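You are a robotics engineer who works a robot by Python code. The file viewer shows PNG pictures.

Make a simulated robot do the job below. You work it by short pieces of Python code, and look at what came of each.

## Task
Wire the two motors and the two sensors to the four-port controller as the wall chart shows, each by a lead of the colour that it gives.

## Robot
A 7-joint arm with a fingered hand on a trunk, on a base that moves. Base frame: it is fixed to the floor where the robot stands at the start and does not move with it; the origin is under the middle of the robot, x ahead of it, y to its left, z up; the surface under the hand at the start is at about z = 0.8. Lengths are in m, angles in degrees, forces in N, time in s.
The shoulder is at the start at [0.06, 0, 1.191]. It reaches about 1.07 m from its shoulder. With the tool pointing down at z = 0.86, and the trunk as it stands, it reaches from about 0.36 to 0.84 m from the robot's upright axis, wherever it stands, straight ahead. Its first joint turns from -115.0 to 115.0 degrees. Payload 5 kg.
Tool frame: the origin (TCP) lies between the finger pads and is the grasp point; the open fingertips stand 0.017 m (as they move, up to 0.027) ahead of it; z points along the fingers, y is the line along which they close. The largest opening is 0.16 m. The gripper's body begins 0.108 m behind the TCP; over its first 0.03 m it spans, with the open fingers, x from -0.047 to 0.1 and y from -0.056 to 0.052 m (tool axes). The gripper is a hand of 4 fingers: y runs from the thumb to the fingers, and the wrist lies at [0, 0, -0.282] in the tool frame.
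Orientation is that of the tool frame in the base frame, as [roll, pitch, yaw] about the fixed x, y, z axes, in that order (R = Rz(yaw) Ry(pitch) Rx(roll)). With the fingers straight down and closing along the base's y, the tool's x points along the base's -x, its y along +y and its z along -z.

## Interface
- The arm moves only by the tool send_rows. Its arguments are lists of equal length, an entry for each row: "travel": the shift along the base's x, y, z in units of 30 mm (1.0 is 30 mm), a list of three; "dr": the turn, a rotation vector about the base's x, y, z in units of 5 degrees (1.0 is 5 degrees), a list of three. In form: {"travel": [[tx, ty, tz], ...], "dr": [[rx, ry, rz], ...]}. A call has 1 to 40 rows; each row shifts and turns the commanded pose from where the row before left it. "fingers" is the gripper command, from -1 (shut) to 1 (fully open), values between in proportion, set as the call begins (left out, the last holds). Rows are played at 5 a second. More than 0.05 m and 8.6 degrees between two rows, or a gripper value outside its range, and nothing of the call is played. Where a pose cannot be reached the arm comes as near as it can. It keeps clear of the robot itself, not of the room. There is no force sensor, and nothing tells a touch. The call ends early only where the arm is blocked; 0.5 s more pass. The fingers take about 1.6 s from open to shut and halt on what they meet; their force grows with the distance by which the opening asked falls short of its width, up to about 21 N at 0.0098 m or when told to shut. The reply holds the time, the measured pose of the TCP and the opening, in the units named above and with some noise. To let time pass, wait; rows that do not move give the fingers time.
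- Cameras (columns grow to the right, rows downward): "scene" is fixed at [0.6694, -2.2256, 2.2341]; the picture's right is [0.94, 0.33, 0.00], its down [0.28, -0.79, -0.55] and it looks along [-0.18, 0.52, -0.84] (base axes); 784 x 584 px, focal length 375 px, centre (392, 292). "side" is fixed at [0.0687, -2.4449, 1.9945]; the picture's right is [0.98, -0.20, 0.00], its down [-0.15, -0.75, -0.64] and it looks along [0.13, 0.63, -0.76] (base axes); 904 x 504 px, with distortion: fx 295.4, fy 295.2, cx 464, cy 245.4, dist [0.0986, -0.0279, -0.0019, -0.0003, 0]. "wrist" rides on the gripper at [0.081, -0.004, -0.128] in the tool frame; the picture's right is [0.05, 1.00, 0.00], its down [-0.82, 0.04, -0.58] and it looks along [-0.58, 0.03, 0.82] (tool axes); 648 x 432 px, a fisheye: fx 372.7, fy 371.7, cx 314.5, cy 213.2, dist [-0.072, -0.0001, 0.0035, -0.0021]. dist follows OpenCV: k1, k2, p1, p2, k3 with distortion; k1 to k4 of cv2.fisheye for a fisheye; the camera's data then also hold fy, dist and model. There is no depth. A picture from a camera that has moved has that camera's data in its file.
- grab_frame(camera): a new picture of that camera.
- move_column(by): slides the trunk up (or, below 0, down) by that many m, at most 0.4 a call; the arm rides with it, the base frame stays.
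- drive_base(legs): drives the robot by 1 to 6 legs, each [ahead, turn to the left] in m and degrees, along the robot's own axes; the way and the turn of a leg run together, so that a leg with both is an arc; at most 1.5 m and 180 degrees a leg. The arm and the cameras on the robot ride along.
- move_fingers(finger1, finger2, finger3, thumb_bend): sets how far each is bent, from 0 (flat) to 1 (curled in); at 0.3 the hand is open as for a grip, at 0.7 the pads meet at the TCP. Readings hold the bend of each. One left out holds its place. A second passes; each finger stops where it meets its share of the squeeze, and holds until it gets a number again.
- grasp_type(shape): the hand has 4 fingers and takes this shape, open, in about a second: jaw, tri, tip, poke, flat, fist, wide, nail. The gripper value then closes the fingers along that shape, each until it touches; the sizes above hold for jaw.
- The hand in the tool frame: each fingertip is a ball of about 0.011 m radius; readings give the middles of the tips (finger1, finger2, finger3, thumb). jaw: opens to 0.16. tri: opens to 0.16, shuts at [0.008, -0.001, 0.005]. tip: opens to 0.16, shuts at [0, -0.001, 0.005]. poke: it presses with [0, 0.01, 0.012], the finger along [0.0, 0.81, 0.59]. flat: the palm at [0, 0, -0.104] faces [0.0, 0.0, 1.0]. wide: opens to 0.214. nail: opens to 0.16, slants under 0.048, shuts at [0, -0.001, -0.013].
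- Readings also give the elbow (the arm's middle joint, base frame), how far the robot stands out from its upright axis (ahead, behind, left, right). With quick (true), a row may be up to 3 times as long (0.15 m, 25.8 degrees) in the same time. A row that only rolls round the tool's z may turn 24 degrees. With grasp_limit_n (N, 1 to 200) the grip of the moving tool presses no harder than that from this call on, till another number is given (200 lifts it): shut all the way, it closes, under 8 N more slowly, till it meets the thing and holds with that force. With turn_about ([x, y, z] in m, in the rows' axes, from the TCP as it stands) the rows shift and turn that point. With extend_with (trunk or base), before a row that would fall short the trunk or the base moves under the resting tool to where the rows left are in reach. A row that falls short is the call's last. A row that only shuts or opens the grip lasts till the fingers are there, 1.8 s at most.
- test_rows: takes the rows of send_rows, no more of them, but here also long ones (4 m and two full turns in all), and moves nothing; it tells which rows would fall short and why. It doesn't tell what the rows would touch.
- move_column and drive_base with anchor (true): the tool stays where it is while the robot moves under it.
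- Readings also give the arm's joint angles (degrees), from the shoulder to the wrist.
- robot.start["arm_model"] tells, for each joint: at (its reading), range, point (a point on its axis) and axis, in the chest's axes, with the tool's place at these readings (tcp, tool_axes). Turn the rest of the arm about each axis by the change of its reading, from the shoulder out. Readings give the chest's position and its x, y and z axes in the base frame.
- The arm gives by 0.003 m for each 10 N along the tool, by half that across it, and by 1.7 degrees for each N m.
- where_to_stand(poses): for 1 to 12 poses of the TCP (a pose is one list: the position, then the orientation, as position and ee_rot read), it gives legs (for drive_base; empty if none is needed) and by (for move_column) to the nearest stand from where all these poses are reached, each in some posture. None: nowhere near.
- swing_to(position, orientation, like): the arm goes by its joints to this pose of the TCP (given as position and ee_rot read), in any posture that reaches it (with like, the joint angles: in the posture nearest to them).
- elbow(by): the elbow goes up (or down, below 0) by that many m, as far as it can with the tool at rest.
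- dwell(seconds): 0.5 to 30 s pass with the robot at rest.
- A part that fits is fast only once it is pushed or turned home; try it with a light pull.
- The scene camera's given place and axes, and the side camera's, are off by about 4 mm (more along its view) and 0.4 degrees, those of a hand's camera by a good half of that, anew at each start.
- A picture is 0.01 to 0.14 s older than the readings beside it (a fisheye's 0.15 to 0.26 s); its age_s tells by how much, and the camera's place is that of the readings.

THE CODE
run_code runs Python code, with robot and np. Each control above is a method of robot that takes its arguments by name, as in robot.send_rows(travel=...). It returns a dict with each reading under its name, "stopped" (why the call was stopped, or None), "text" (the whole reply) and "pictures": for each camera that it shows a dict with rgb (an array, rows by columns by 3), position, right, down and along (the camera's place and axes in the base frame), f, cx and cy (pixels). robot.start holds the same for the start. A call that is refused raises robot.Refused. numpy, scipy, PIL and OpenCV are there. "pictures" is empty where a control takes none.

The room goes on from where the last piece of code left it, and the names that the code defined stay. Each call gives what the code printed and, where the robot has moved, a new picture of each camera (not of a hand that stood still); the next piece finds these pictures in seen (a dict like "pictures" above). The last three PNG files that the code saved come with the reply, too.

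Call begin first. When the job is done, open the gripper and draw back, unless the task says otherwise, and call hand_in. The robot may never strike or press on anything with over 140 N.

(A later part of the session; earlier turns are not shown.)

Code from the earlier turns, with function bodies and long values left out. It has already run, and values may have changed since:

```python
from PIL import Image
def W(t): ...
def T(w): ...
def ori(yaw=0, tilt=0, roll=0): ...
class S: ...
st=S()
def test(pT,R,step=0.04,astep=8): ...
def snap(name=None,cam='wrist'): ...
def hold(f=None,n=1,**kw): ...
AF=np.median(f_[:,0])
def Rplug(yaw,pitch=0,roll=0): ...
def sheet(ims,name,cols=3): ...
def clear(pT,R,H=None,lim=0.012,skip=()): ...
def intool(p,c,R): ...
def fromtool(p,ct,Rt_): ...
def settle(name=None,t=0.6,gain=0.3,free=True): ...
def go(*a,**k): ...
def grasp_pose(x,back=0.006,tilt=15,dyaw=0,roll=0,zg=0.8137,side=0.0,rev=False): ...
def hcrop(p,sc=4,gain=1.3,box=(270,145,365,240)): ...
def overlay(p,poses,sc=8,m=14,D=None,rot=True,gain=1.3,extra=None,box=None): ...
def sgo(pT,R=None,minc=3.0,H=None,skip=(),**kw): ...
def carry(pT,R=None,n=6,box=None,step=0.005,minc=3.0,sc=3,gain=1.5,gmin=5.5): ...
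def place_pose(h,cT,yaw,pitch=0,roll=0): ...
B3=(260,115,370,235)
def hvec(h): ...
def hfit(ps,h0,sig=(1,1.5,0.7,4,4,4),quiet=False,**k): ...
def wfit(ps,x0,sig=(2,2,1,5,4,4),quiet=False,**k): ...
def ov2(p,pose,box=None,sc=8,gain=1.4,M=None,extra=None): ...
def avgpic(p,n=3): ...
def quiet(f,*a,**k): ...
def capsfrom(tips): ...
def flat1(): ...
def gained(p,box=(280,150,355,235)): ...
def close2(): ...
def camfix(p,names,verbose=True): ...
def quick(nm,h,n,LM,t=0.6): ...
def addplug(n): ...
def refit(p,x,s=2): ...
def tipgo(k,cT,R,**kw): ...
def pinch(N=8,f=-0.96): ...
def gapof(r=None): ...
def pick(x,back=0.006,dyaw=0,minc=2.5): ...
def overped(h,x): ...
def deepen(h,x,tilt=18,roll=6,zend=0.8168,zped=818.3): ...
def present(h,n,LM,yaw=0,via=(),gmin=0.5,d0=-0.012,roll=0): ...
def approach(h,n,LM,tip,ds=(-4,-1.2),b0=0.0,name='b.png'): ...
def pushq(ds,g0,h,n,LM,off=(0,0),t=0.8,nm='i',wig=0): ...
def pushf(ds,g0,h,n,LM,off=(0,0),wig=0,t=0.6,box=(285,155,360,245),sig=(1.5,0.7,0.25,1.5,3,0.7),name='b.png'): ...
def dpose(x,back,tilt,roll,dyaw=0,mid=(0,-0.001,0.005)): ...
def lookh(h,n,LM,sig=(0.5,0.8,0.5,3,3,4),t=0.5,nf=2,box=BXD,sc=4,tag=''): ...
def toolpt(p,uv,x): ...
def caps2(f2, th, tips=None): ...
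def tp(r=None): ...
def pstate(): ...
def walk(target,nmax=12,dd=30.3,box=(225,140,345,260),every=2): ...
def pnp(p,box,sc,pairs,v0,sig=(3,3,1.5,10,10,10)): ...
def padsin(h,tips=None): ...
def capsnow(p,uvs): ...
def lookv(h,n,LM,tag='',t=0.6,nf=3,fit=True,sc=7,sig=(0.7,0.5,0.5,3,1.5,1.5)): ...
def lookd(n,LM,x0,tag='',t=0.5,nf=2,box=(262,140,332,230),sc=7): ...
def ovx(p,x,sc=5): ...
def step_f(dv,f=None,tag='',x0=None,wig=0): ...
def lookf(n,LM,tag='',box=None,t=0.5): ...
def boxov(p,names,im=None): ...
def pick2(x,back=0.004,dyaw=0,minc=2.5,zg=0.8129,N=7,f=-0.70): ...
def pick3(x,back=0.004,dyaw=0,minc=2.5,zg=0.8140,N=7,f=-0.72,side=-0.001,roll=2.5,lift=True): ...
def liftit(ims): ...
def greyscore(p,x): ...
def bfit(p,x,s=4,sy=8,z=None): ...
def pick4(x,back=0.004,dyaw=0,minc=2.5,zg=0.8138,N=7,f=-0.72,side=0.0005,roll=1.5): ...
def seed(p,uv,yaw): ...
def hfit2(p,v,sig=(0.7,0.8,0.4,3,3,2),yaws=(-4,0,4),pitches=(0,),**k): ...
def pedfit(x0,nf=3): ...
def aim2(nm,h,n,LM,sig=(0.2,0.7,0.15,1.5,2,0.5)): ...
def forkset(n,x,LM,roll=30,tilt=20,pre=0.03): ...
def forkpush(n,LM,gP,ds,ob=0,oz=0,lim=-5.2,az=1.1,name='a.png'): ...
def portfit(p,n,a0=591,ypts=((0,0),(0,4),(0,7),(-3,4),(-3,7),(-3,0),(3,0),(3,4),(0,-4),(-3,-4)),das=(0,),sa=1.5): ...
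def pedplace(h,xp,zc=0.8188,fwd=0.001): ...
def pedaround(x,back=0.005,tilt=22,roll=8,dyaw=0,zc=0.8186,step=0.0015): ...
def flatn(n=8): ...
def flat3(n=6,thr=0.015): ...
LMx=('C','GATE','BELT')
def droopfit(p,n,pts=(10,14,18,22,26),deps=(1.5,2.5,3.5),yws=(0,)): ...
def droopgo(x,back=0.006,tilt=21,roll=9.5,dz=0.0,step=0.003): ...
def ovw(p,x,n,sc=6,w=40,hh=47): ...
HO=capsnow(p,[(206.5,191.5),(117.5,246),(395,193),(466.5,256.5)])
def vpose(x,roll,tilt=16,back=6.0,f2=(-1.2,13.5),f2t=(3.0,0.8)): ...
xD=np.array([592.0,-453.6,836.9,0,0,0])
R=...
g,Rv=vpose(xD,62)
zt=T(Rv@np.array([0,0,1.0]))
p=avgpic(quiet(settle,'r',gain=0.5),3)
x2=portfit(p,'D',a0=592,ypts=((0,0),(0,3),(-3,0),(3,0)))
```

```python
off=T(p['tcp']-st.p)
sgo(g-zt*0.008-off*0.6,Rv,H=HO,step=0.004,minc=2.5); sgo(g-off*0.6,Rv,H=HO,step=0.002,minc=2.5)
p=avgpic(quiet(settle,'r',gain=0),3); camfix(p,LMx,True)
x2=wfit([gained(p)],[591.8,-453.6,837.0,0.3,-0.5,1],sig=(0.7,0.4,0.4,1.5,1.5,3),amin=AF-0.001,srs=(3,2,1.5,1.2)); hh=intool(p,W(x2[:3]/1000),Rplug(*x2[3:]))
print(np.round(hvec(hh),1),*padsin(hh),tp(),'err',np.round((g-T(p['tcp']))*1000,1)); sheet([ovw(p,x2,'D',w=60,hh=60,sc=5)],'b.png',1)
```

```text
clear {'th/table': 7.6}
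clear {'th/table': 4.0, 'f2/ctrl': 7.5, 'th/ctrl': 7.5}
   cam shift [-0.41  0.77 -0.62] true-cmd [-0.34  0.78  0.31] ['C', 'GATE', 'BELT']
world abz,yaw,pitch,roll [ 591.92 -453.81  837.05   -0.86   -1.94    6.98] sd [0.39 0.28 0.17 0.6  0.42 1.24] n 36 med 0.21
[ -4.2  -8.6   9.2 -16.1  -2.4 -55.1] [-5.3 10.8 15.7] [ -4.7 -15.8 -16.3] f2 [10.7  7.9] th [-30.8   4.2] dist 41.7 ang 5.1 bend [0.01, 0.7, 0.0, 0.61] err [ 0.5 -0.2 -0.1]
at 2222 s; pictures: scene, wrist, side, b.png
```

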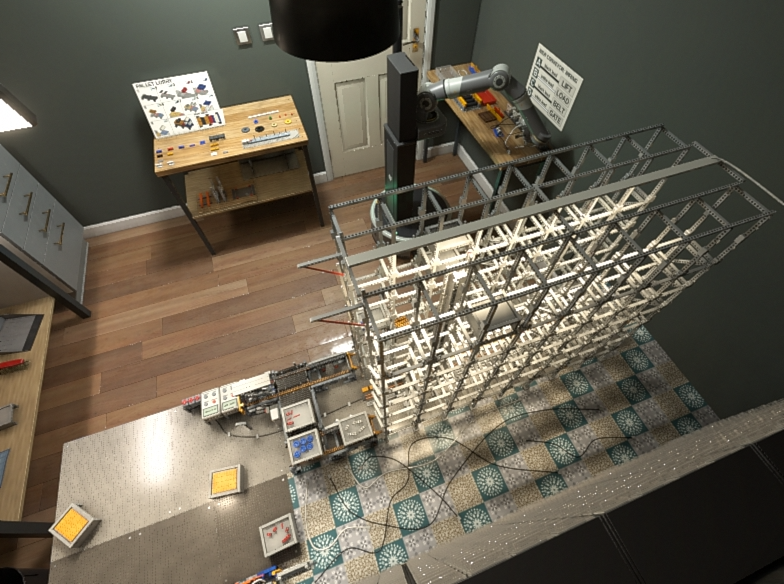

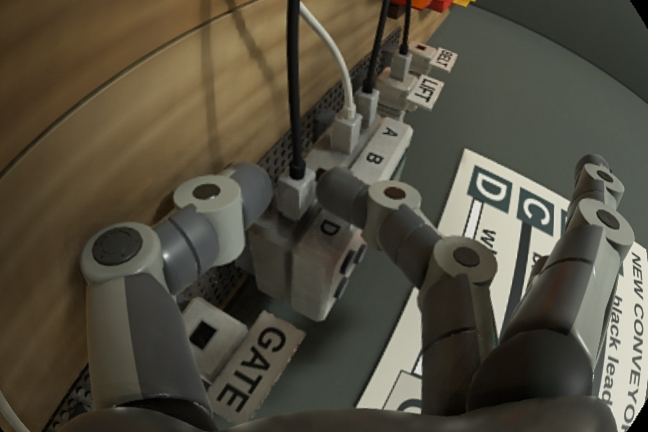

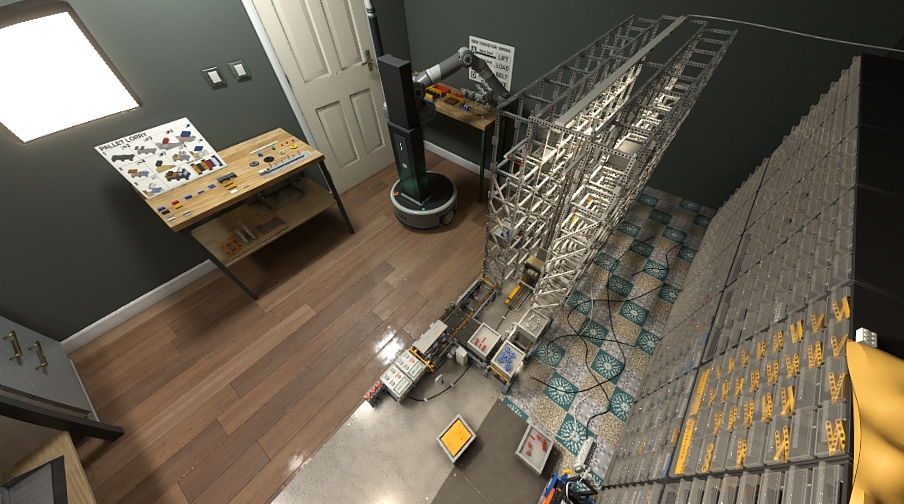

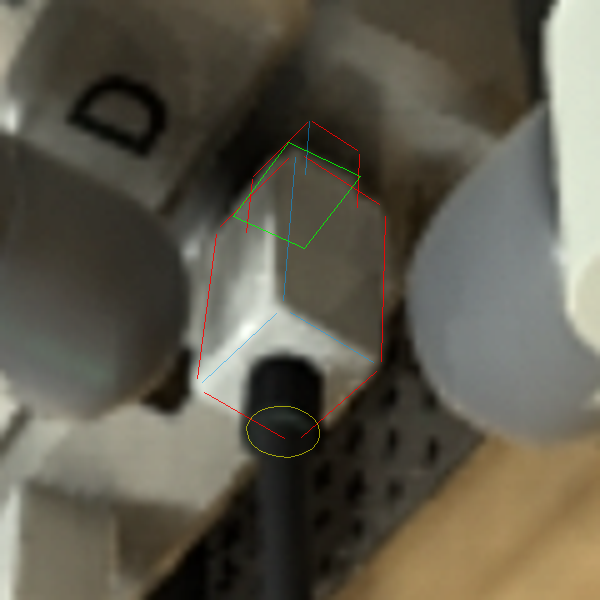

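```python
go(T(st.p)+[-0.0008,0,0],step=0.001)
st.last=robot.move_fingers(finger2=0.722,thumb_bend=0.625); print(tp()); ims=[hcrop(gained(snap()),4,1.0,(240,140,360,250))]
st.last=robot.move_fingers(finger2=0.738,thumb_bend=0.643); print(tp()); ims.append(hcrop(gained(snap()),4,1.0,(240,140,360,250)))
st.last=robot.move_fingers(finger2=0.750,thumb_bend=0.660); print(tp()); FB={'f2':0.75,'th':0.66}
p=avgpic(quiet(settle,'r',gain=0),3); camfix(p,LMx,True); ims.append(hcrop(gained(p),4,1.0,(240,140,360,250)))
x2=wfit([gained(p)],[591.8,-453.6,837.0,0,-0.5,0],sig=(0.7,0.4,0.4,1.5,1.5,3),amin=AF-0.001,srs=(3,2,1.5,1.2)); hh=intool(p,W(x2[:3]/1000),Rplug(*x2[3:]))
print(np.round(hvec(hh),1),*padsin(hh),tp()); sheet(ims+[ov2(gained(p),fromtool(p,*hh),box=(240,140,360,250),sc=4,gain=1.0)],'b.png',4)
```

```text
f2 [5.1 3.6] th [-28.9   3.5] dist 34.0 ang 0.2 bend [0.01, 0.72, 0.0, 0.62]
f2 [7.  1.7] th [-24.5   4.2] dist 31.6 ang -4.5 bend [0.01, 0.72, 0.0, 0.64]
f2 [7.8 3.7] th [-22.5   5.6] dist 30.4 ang -3.6 bend [0.01, 0.72, 0.0, 0.67]
   cam shift [-0.28  0.1  -0.07] true-cmd [-2.28 -2.17  0.16] ['BELT']
world abz,yaw,pitch,roll [ 591.74 -453.55  837.18   -0.93   -0.82    0.21] sd [0.44 0.31 0.2  1.08 0.74 2.64] n 17 med 0.14
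[ -6.   -6.7  12.6 -15.5  -1.1 -61.7] [-7.7  0.5 16.1] [ -7.3 -12.1 -11.6] f2 [7.8 3.7] th [-22.5   5.6] dist 30.4 ang -3.6 bend [0.01, 0.72, 0.0, 0.67]
at 2226 s; pictures: scene, wrist, side, b.png
```

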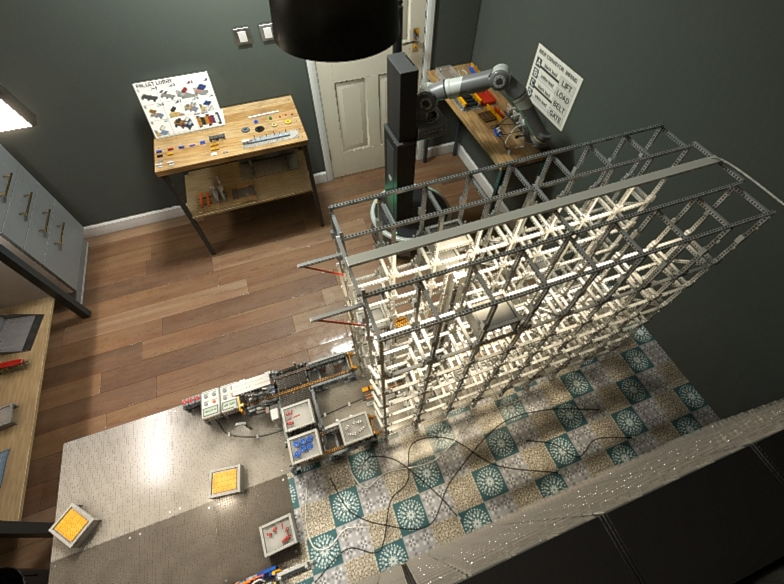

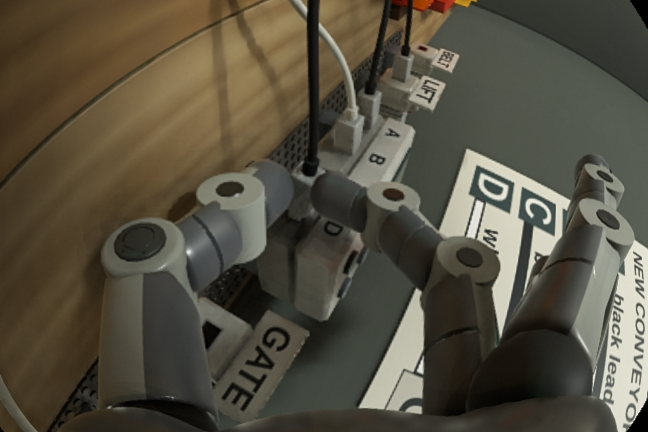

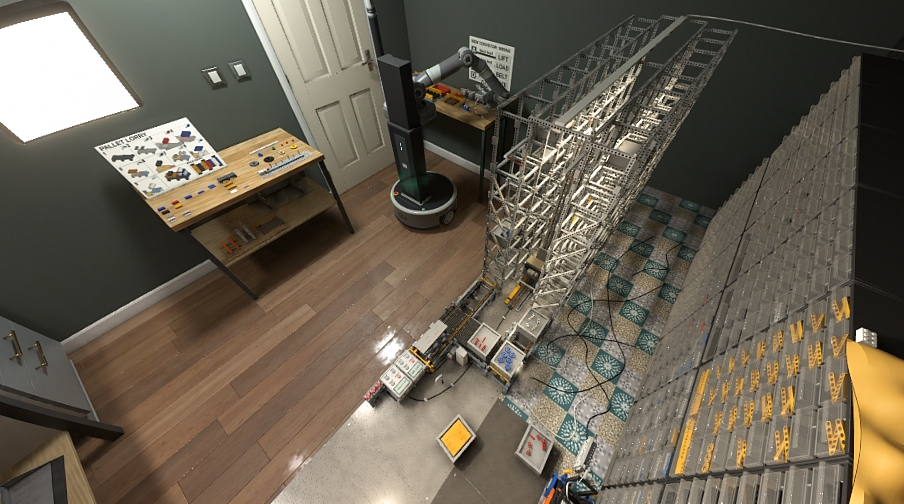

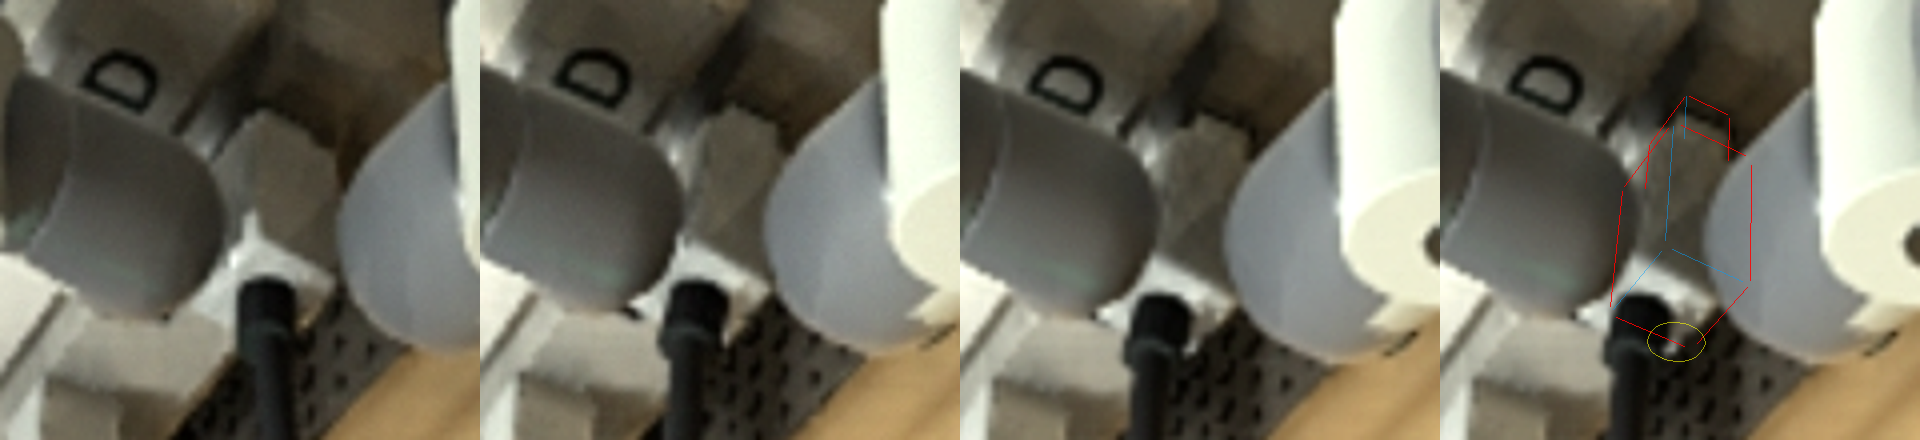

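```python
ims=[]
for a in (dict(thumb_bend=0.653),dict(finger2=0.752),dict(thumb_bend=0.646),dict(finger2=0.756)):
    st.last=robot.move_fingers(**a); print(a,tp()); ims.append(hcrop(gained(snap()),4,1.0,(240,140,360,250)))
FB={'f2':0.756,'th':0.646}
p=avgpic(quiet(settle,'r',gain=0),3); camfix(p,LMx,True); sheet(ims,'b.png',4)
```

```text
{'thumb_bend': 0.653} f2 [ 2.3 -0.5] th [-24.9   7.7] dist 28.4 ang -16.8 bend [0.01, 0.74, 0.0, 0.67]
{'finger2': 0.752} f2 [ 0.3 -0.8] th [-23.8   4.1] dist 24.6 ang -11.5 bend [0.01, 0.75, 0.0, 0.65]
{'thumb_bend': 0.646} f2 [ 0.3 -0.8] th [-24.    4.1] dist 24.8 ang -11.4 bend [0.01, 0.75, 0.0, 0.64]
{'finger2': 0.756} f2 [ 0.3 -0.8] th [-24.    4.1] dist 24.8 ang -11.4 bend [0.01, 0.75, 0.0, 0.64]
   cam shift [-0.58  0.19 -0.33] true-cmd [-1.2   0.73  0.61] ['BELT']
at 2231 s; pictures: scene, wrist, side, b.png
```

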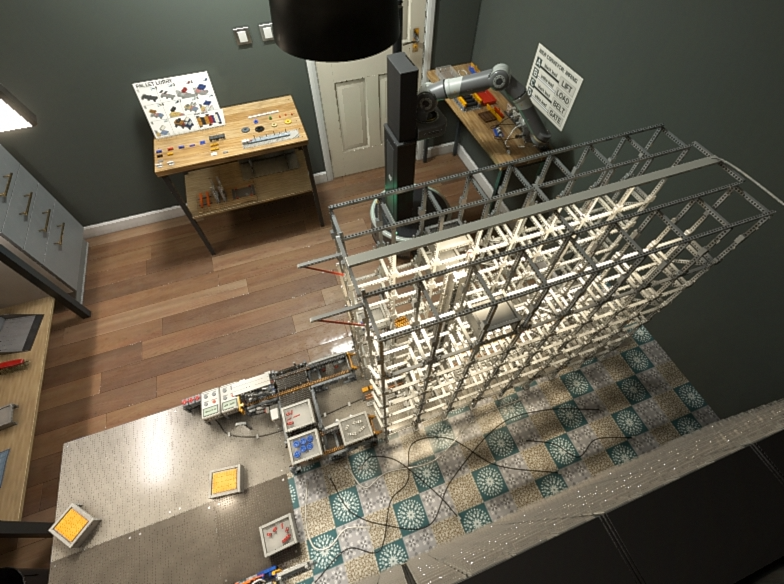

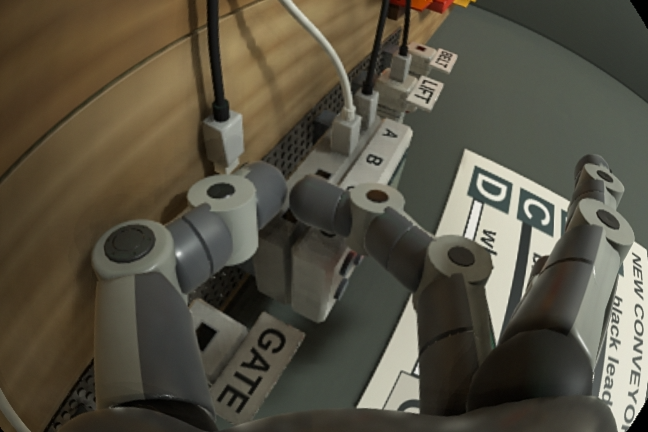

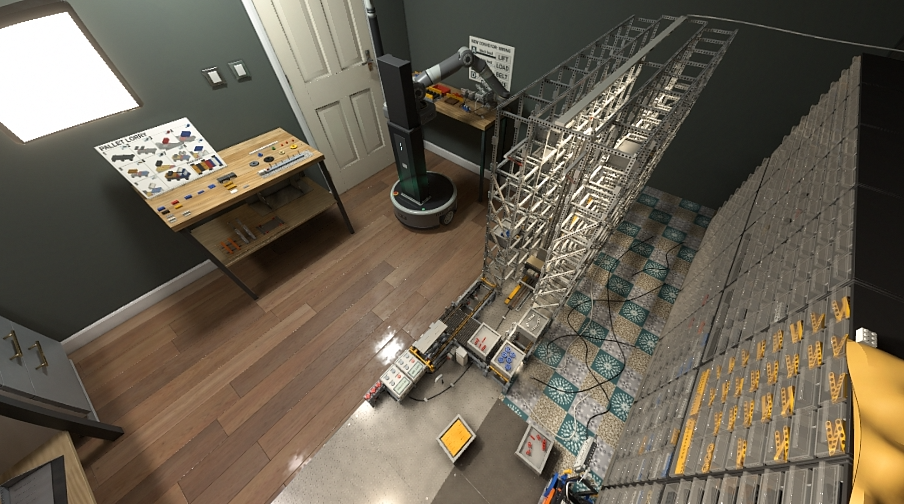

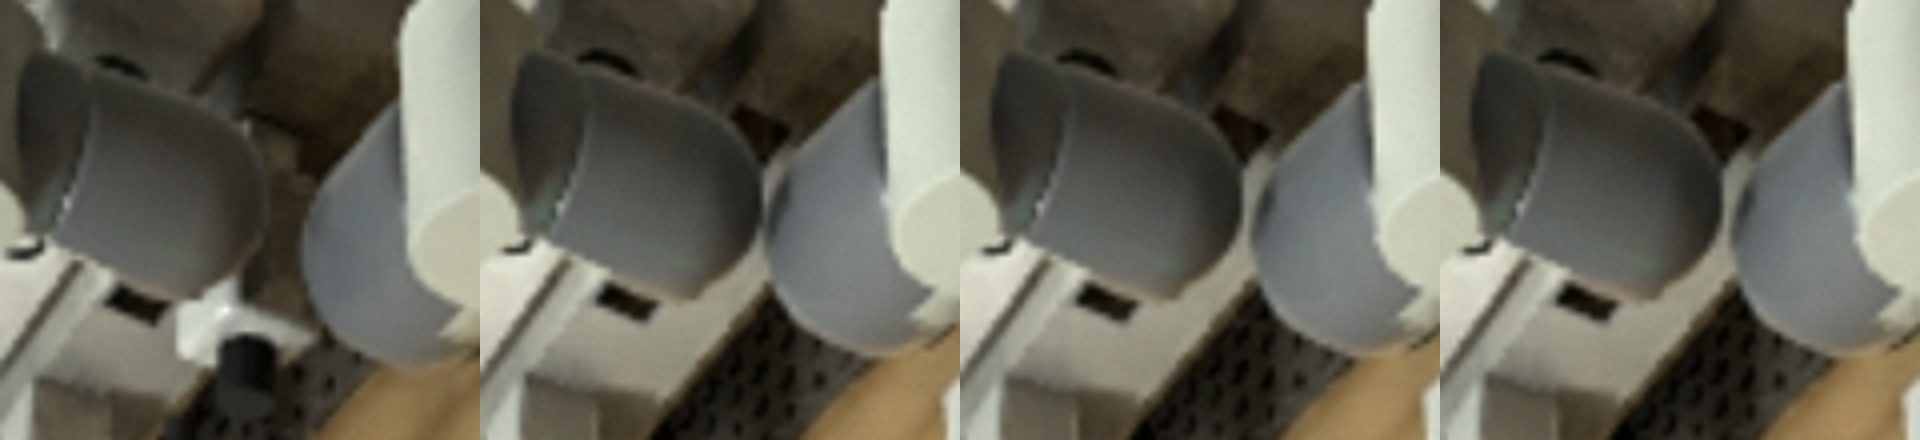

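```python
hold(-0.72,2)
sgo(T(st.p)-zt*0.02+[-0.005,0,0.04],step=0.008,minc=2)
sgo([0.53,-0.50,0.95],ori(0,10,20),step=0.015,astep=5,minc=5)
sgo([0.50,-0.47,0.97],ori(0,0,0),step=0.015,astep=5,minc=5)
p=avgpic(settle('ov'),3)
Image.fromarray(np.clip(p['rgb']*1.5,0,255).astype(np.uint8)).resize((1296,864),Image.BICUBIC).save('a.png')
```

```text
clear {'th/table': 3.0, 'th/ctrl': 7.3}
ov T [ 0.5007 -0.4698  0.9706] dev [1.3 0.3 1.2] rot [ 0.1  0.1 -0. ] f2 [0.0004, 0.0208, 0.0062] th [0.0001, -0.024, 0.0041] J [-13, 29, -40, 98, -139, -71, 77]
at 2239 s; pictures: scene, wrist, side, a.png
```

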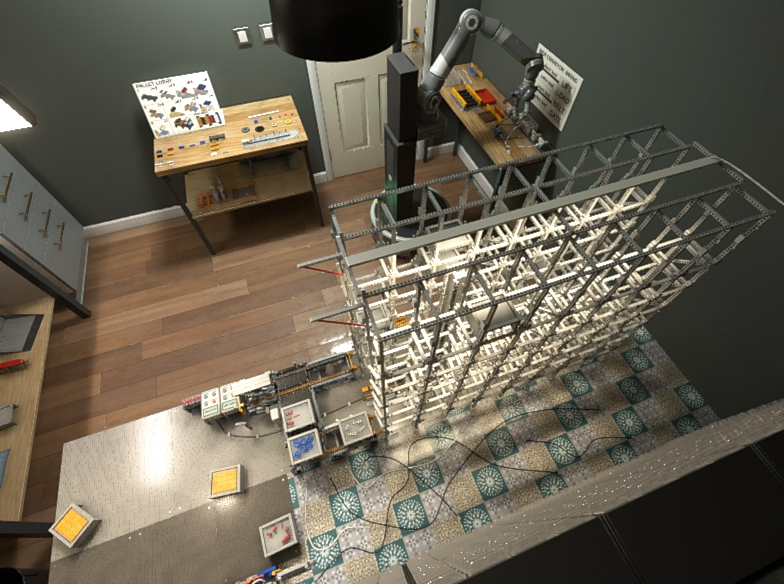

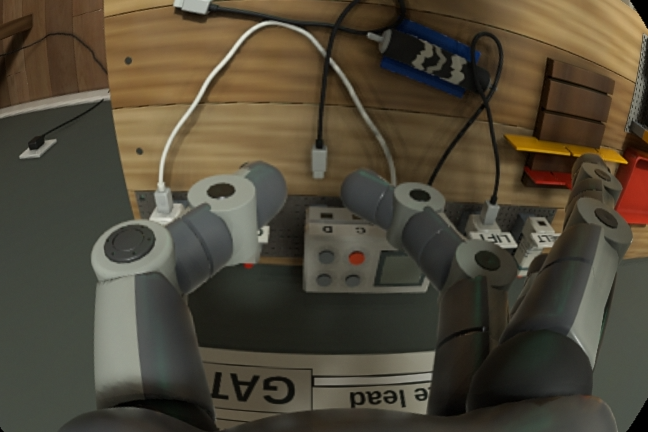

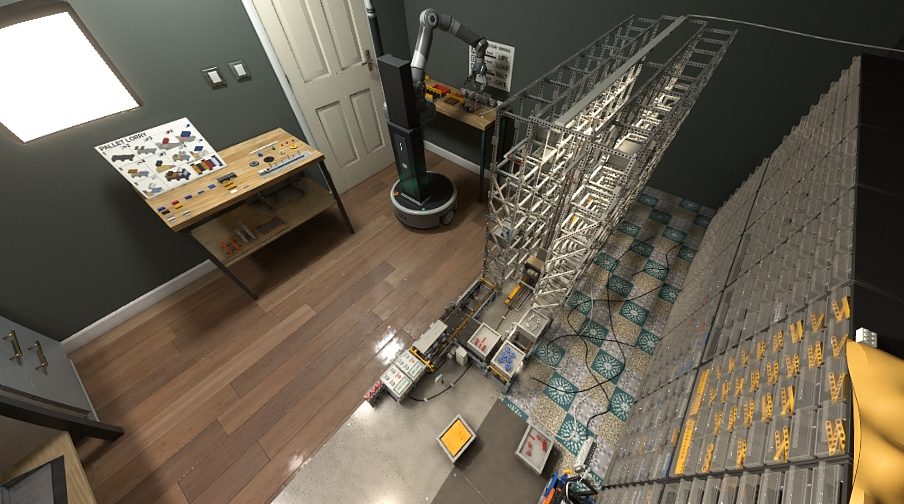

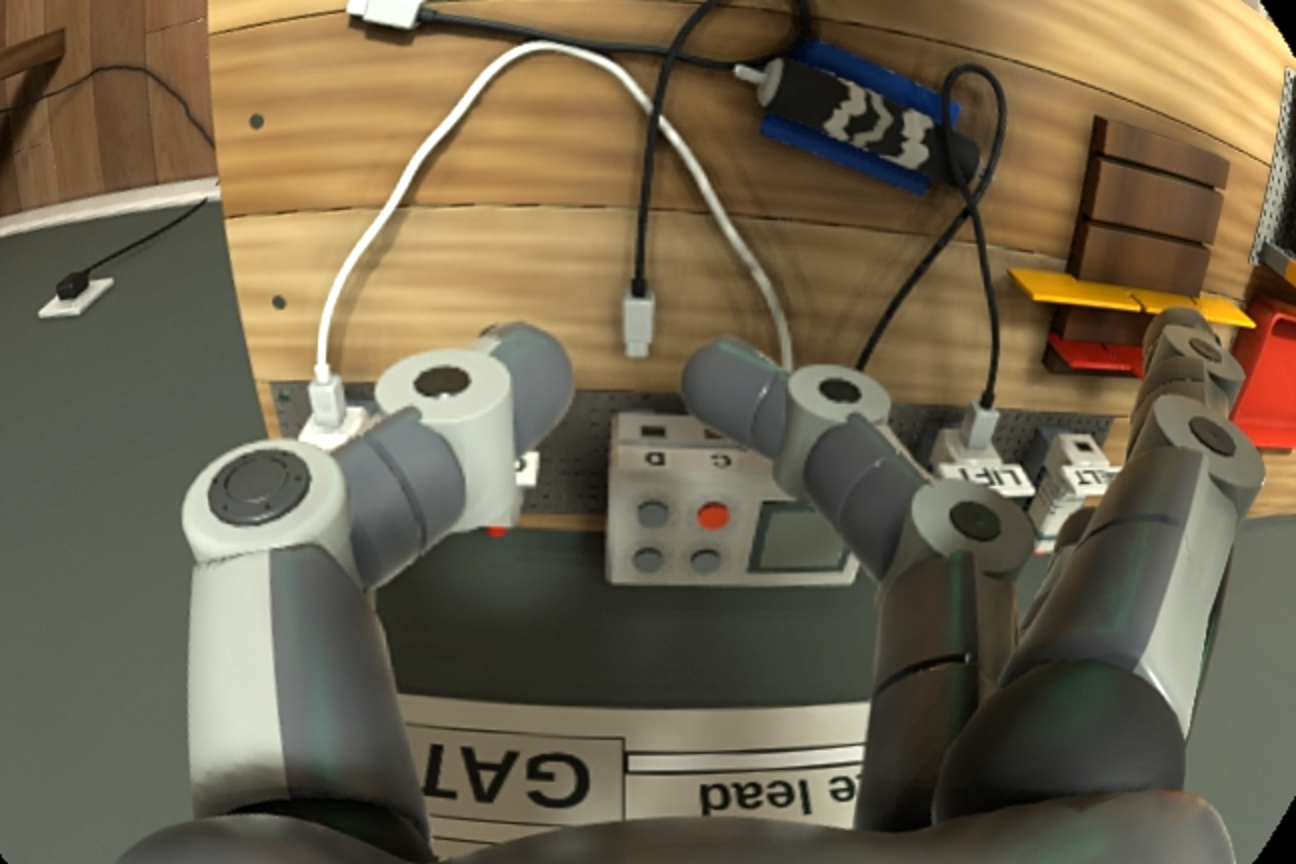

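```python
xK2=bfit(p,seed(p,(319.5,160),0),s=4); xK1=bfit(p,seed(p,(194,4),-100),s=4)
sgo([0.555,-0.464,0.90],ori(0,0,0),step=0.015,minc=5)
p=avgpic(settle('ov2'),3); xK2=bfit(p,xK2,s=3)
sheet([ovw(p,xK2,'D',sc=7)],'b.png',1)
t=np.array(st.last['fingertips']); tc=t.copy(); tc[0]=[0.03,0.111,-0.003]; tc[2]=[-0.03,0.111,-0.003]; tf=t.copy(); tf[0]=[0.03,0.127,-0.016]; tf[2]=[-0.03,0.127,-0.016]
for dy in (0,10,15,20,25):
    for tl in (0,8):
      for rl in (1.5,5):
        g,R=grasp_pose(xK2,back=0.004,tilt=tl,dyaw=dy,zg=0.8138,side=0.0005,roll=rl)
        print(dy,tl,rl,clear(g,R,capsfrom(tc),lim=0.005,skip=('table',)),clear(g,R,capsfrom(tf),lim=0.005,skip=('table',)))
```

```text
bfit [ 564.6 -461.3  807.7    1. ] grey 0.32 n 70 med 0.22
bfit [ 426.6 -566.1  807.7 -105.5] grey 0.35 n 31 med 0.17
ov2 T [ 0.5549 -0.4642  0.9002] dev [-0.2 -0.4  0.4] rot [ 0.   0.1 -0. ] f2 [0.0004, 0.0208, 0.0062] th [0.0001, -0.024, 0.0041] J [-9, 40, -35, 91, -135, -67, 76]
bfit [ 565.2 -462.3  807.7    1.7] grey 0.35 n 66 med 0.27
0 0 1.5 {'f3/ctrl': 5.0, 'f3/plA': -10.4, 'f3/btA': -5.2} {}
0 0 5 {'f3/plA': -8.3, 'f3/btA': -3.3} {}
0 8 1.5 {'f3/plA': -8.5, 'f3/btA': -4.2} {}
0 8 5 {'f3/plA': -6.3, 'f3/btA': -2.0} {}
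10 0 1.5 {'f3/plA': 2.5, 'f3/btA': -0.5} {}
10 0 5 {'f3/plA': 3.5, 'f3/btA': 1.2} {}
10 8 1.5 {'f3/btA': 3.6} {}
10 8 5 {'f3/btA': 4.7} {}
15 0 1.5 {'f1/cradle': 2.7} {'f1/roller': 3.9}
15 0 5 {} {}
15 8 1.5 {'f1/cradle': 0.5} {'f1/roller': 1.1, 'f1/cradle': 4.4}
15 8 5 {'f1/cradle': 3.7} {'f1/roller': 3.8}
20 0 1.5 {'f1/roller': 4.9, 'f1/cradle': -2.6} {'f1/roller': -3.2}
20 0 5 {'f1/cradle': 3.4} {'f1/roller': 2.8}
20 8 1.5 {'f1/roller': 4.2, 'f1/cradle': -5.8} {'f1/roller': -6.5, 'f1/axle': 4.5, 'f1/cradle': 4.2}
20 8 5 {'f1/roller': 4.5, 'f1/cradle': -0.8} {'f1/roller': -2.1}
25 0 1.5 {'th/GATElab': 3.8, 'f1/roller': -1.0, 'f1/cradle': -4.8} {'th/GATElab': 3.8, 'f1/roller': -7.4, 'f1/axle': 3.7}
25 0 5 {'th/GATElab': 2.3, 'f1/roller': -0.4, 'f1/cradle': 2.0} {'th/GATElab': 2.3, 'f1/roller': 0.4}
25 8 1.5 {'f1/roller': -1.7, 'f1/cradle': -9.0} {'f1/roller': -11.8, 'f1/axle': -1.0, 'f1/cradle': 4.2}
25 8 5 {'f1/roller': -1.3, 'f1/cradle': -2.3} {'f1/roller': -4.1}
at 2241 s; pictures: scene, wrist, side, b.png
```

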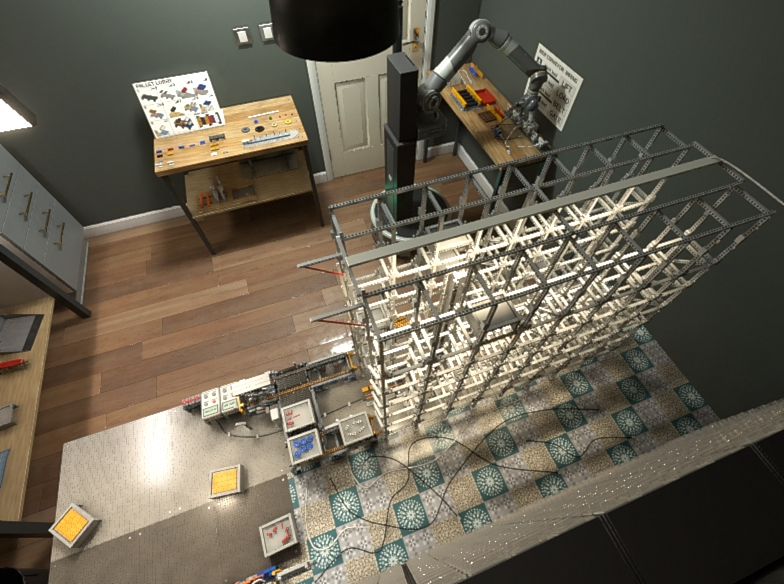

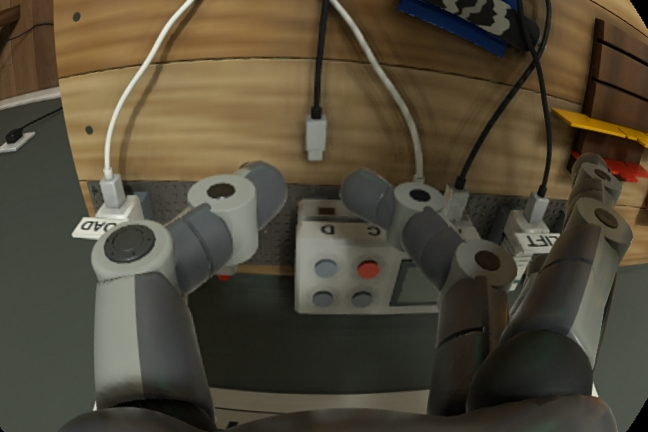

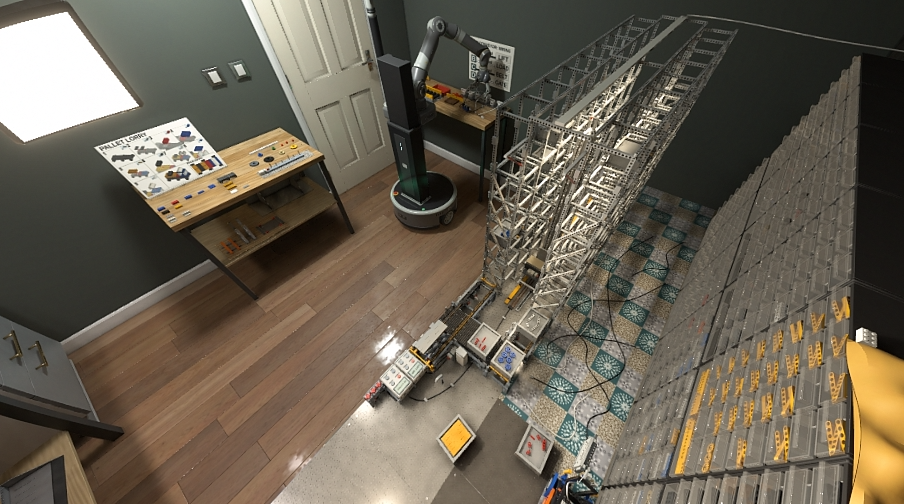

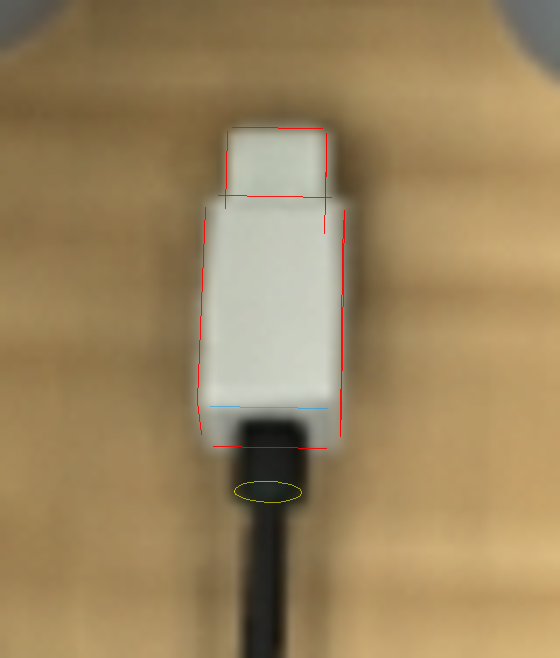

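```python
h=pick4(xK2,back=0.004,dyaw=12,roll=3,minc=1.5)
print(None if h is None else np.round(hvec(h),1))
```

```text
bfit [ 565.5 -462.4  807.7    0.8] grey 0.38 n 57 med 0.34
clear {'th/table': 2.4, 'f2/table': 4.7}
bfit [ 564.7 -462.7  807.7    1.6] grey 0.39 n 50 med 0.38
clear {'f2/table': 1.0, 'th/table': -1.2}
dn T [ 0.5605 -0.4625  0.8196] dev [-0.6 -0.6  1. ] rot [-0.2  0.1 -0. ] f2 [0.0004, 0.0208, 0.0062] th [0.0001, -0.024, 0.0041] J [-4, 48, -29, 90, -133, -61, 57]
bfit [ 564.8 -462.7  807.7    0.8] grey 0.37 n 53 med 0.40
before [ -4.1  -1.7  11.8   0.8 -12.8  -2.9]
w 0.0093 bend [0.1, 0.69, 0.11, 0.67] tips [[0.0303, 0.1144, -0.0076], [-0.0001, 0.0136, 0.0063], [-0.0297, 0.1145, -0.0072], [0.0, -0.0183, 0.0044]] None
w 0.1219 bend [0.08, 0.69, 0.09, 0.67] tips [[0.0299, 0.1154, -0.007], [-0.0001, 0.0136, 0.0063], [-0.0296, 0.1151, -0.0059], [0.0, -0.0183, 0.0044]] None
gap 7.9
clear {'f2/table': 4.5, 'th/table': 2.8}
gaps [np.float64(7.9)] [-0.0001  0.0136  0.0063] [ 0.     -0.0183  0.0044]
hand xyz,pitch,yaw,roll [-3.7  -0.93 11.14 -1.35 -2.53 -4.43] sd [0.25 0.07 0.37 0.53 0.35 1.45] n 30 med 0.15
[-3.7 -0.9 11.1 -1.3 -2.5 -4.4]
at 2258 s; pictures: scene, wrist, side, a.png
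```

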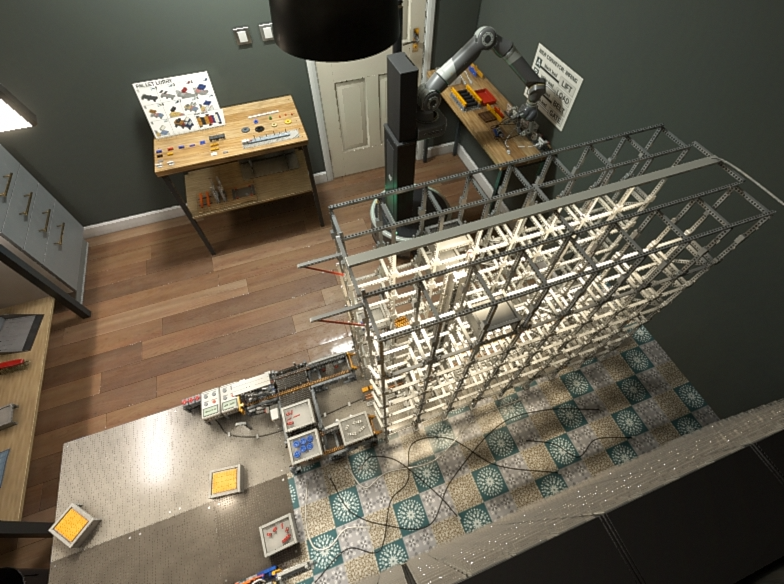

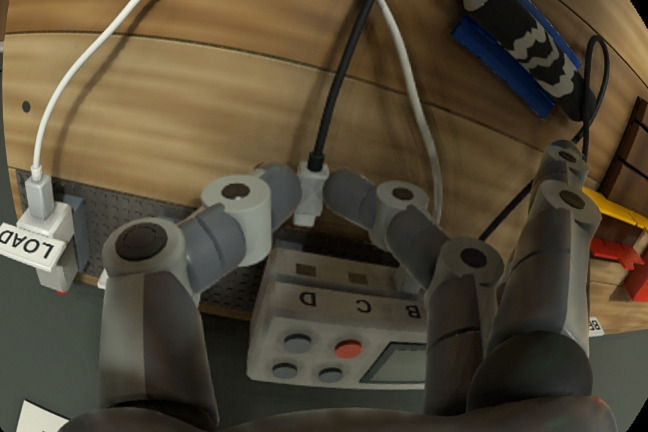

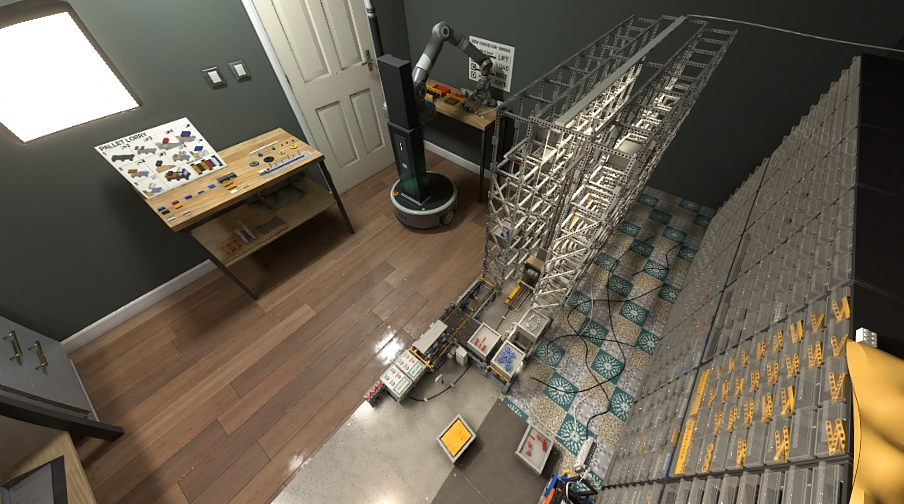

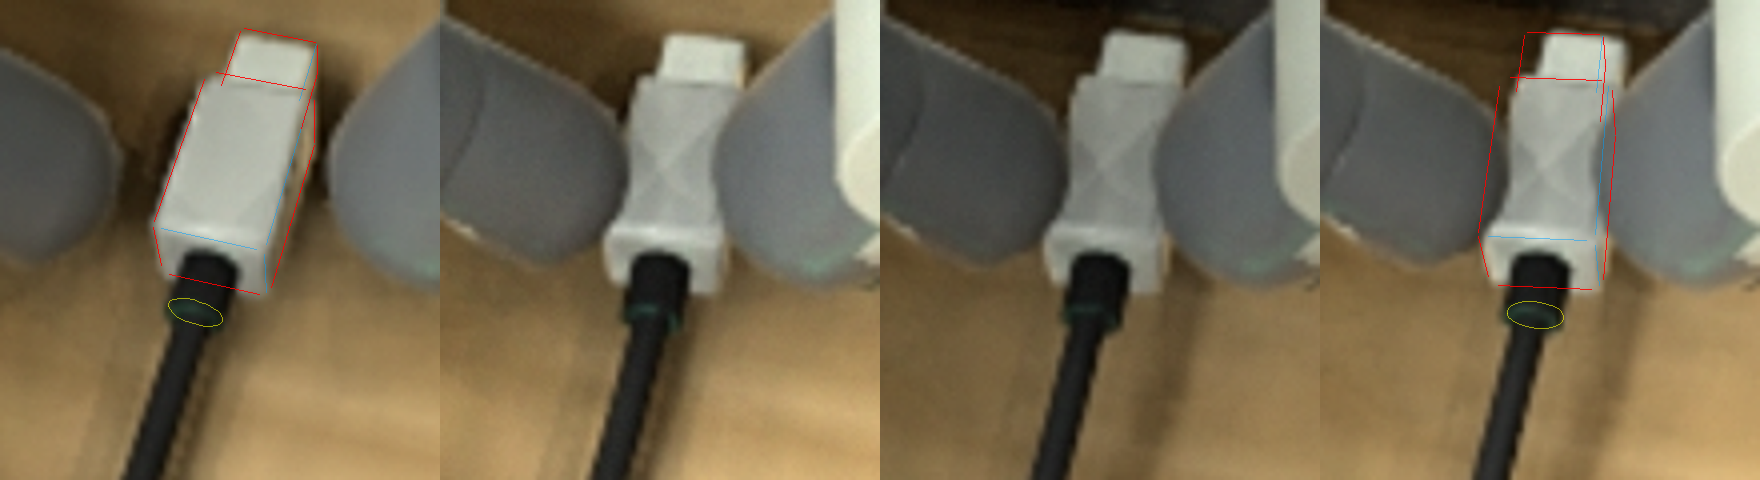

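```python
p=avgpic(quiet(settle,'g1'),2); h=hfit2(p,[-3.7,0,11.1,-1,-7,-4],yaws=(-2,0,2))
g1,R1=place_pose(h,[0.55,-0.47,0.885],0); g2,R2=place_pose(h,[0.50,-0.53,0.895],-45); g3,R3=place_pose(h,[0.405,-0.565,0.885],-85)
ims=carry(g1,R1,n=1,box=B3,step=0.007)+carry(g2,R2,n=2,box=B3,step=0.007)+carry(g3,R3,n=2,box=B3,step=0.007)
p=avgpic(quiet(settle,'g2'),3)
Image.fromarray(gained(p)['rgb']).resize((1296,864),Image.BICUBIC).save('a.png')
```

```text
h [-3.5 -1.9 11.  -1.3 -7.1 -3.6] n 40 med 0.17 pads [-5.4 14.7  5.5] [ -1.7 -17.1   5.5]
gaps [np.float64(7.9)] [-0.0001  0.0136  0.0063] [ 0.     -0.0183  0.0044]
gaps [np.float64(7.9), np.float64(7.9)] [-0.0001  0.0136  0.0063] [ 0.     -0.0183  0.0044]
gaps [np.float64(7.9), np.float64(7.9)] [-0.0001  0.0136  0.0063] [ 0.     -0.0183  0.0044]
at 2272 s; pictures: scene, wrist, side, a.png
```

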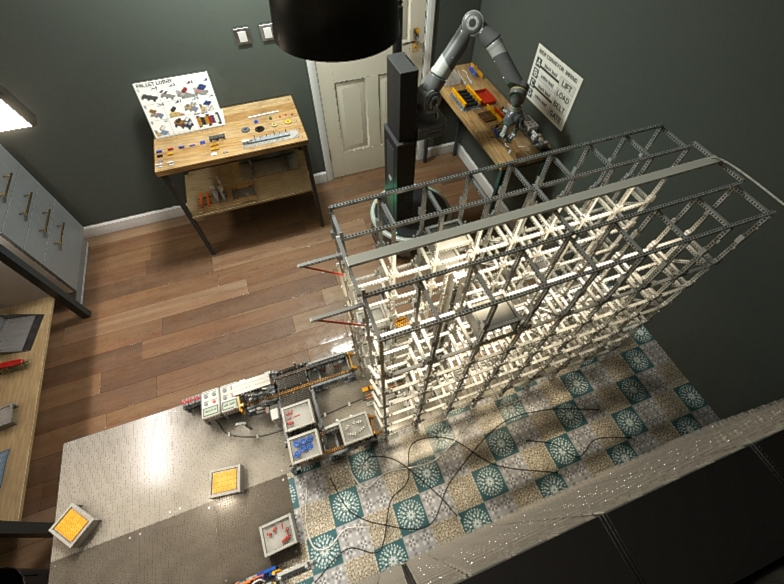

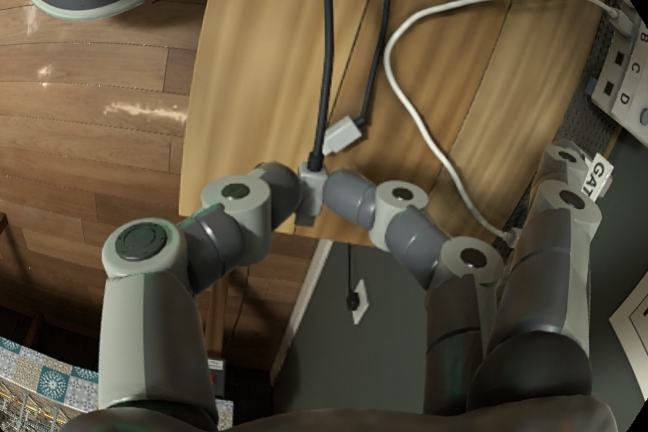

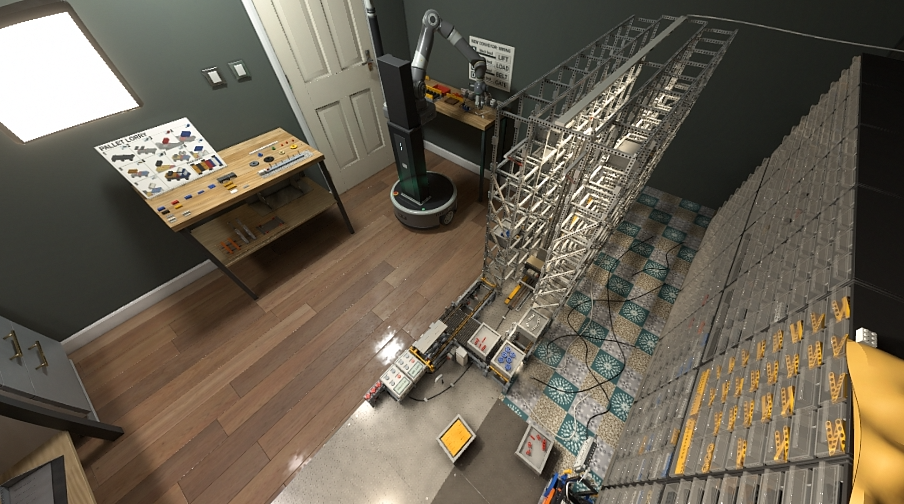

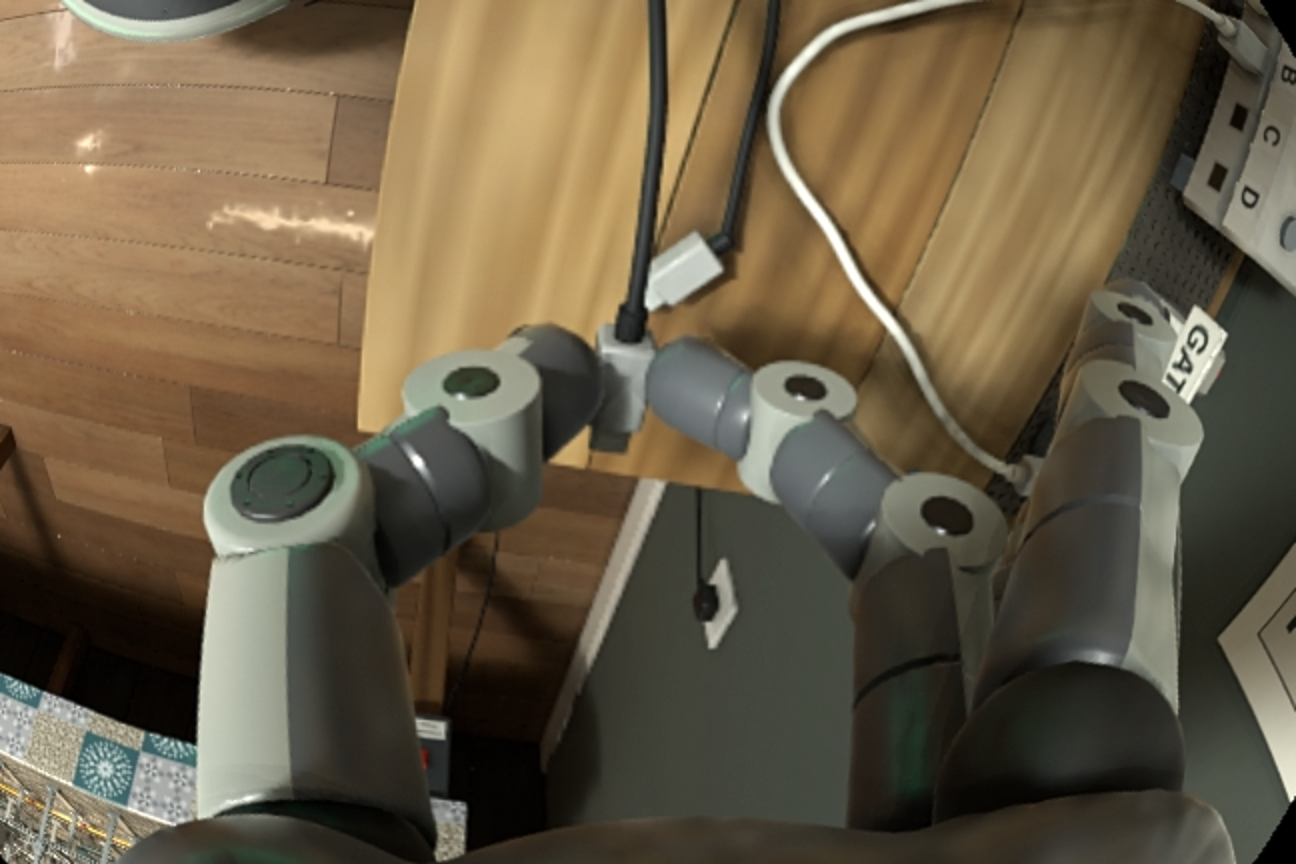

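```python
xK1=bfit(p,seed(p,(343,134),-135),s=4,sy=12)
g,R=place_pose(h,[0.385,-0.555,0.86],-50); carry(g,R,n=2,box=B3,step=0.007)
p=avgpic(quiet(settle,'g2'),3); xK1=bfit(p,xK1,s=4,sy=12); h=hfit([gained(p)],h,sig=(0.5,1.5,0.3,3,4,1.5))
sheet([overlay(gained(p),[(W(xK1[:3]/1000),Rplug(*xK1[3:])),fromtool(p,*h)],sc=5,box=(240,100,400,260),gain=1.0)],'b.png',1)
```

```text
bfit [ 433.5 -562.1  807.7 -149.7] grey 0.19 n 22 med 0.16
gaps [np.float64(7.9), np.float64(7.9)] [-0.0001  0.0136  0.0063] [ 0.     -0.0183  0.0044]
bfit [ 429.4 -557.9  807.7 -162.4] grey 0.02 n 2 med 0.02
hand xyz,pitch,yaw,roll [-3.6  -2.08 11.04 -1.09 -6.56 -2.06] sd [0.19 0.06 0.27 0.51 0.27 1.09] n 37 med 0.19
at 2277 s; pictures: scene, wrist, side, b.png
```

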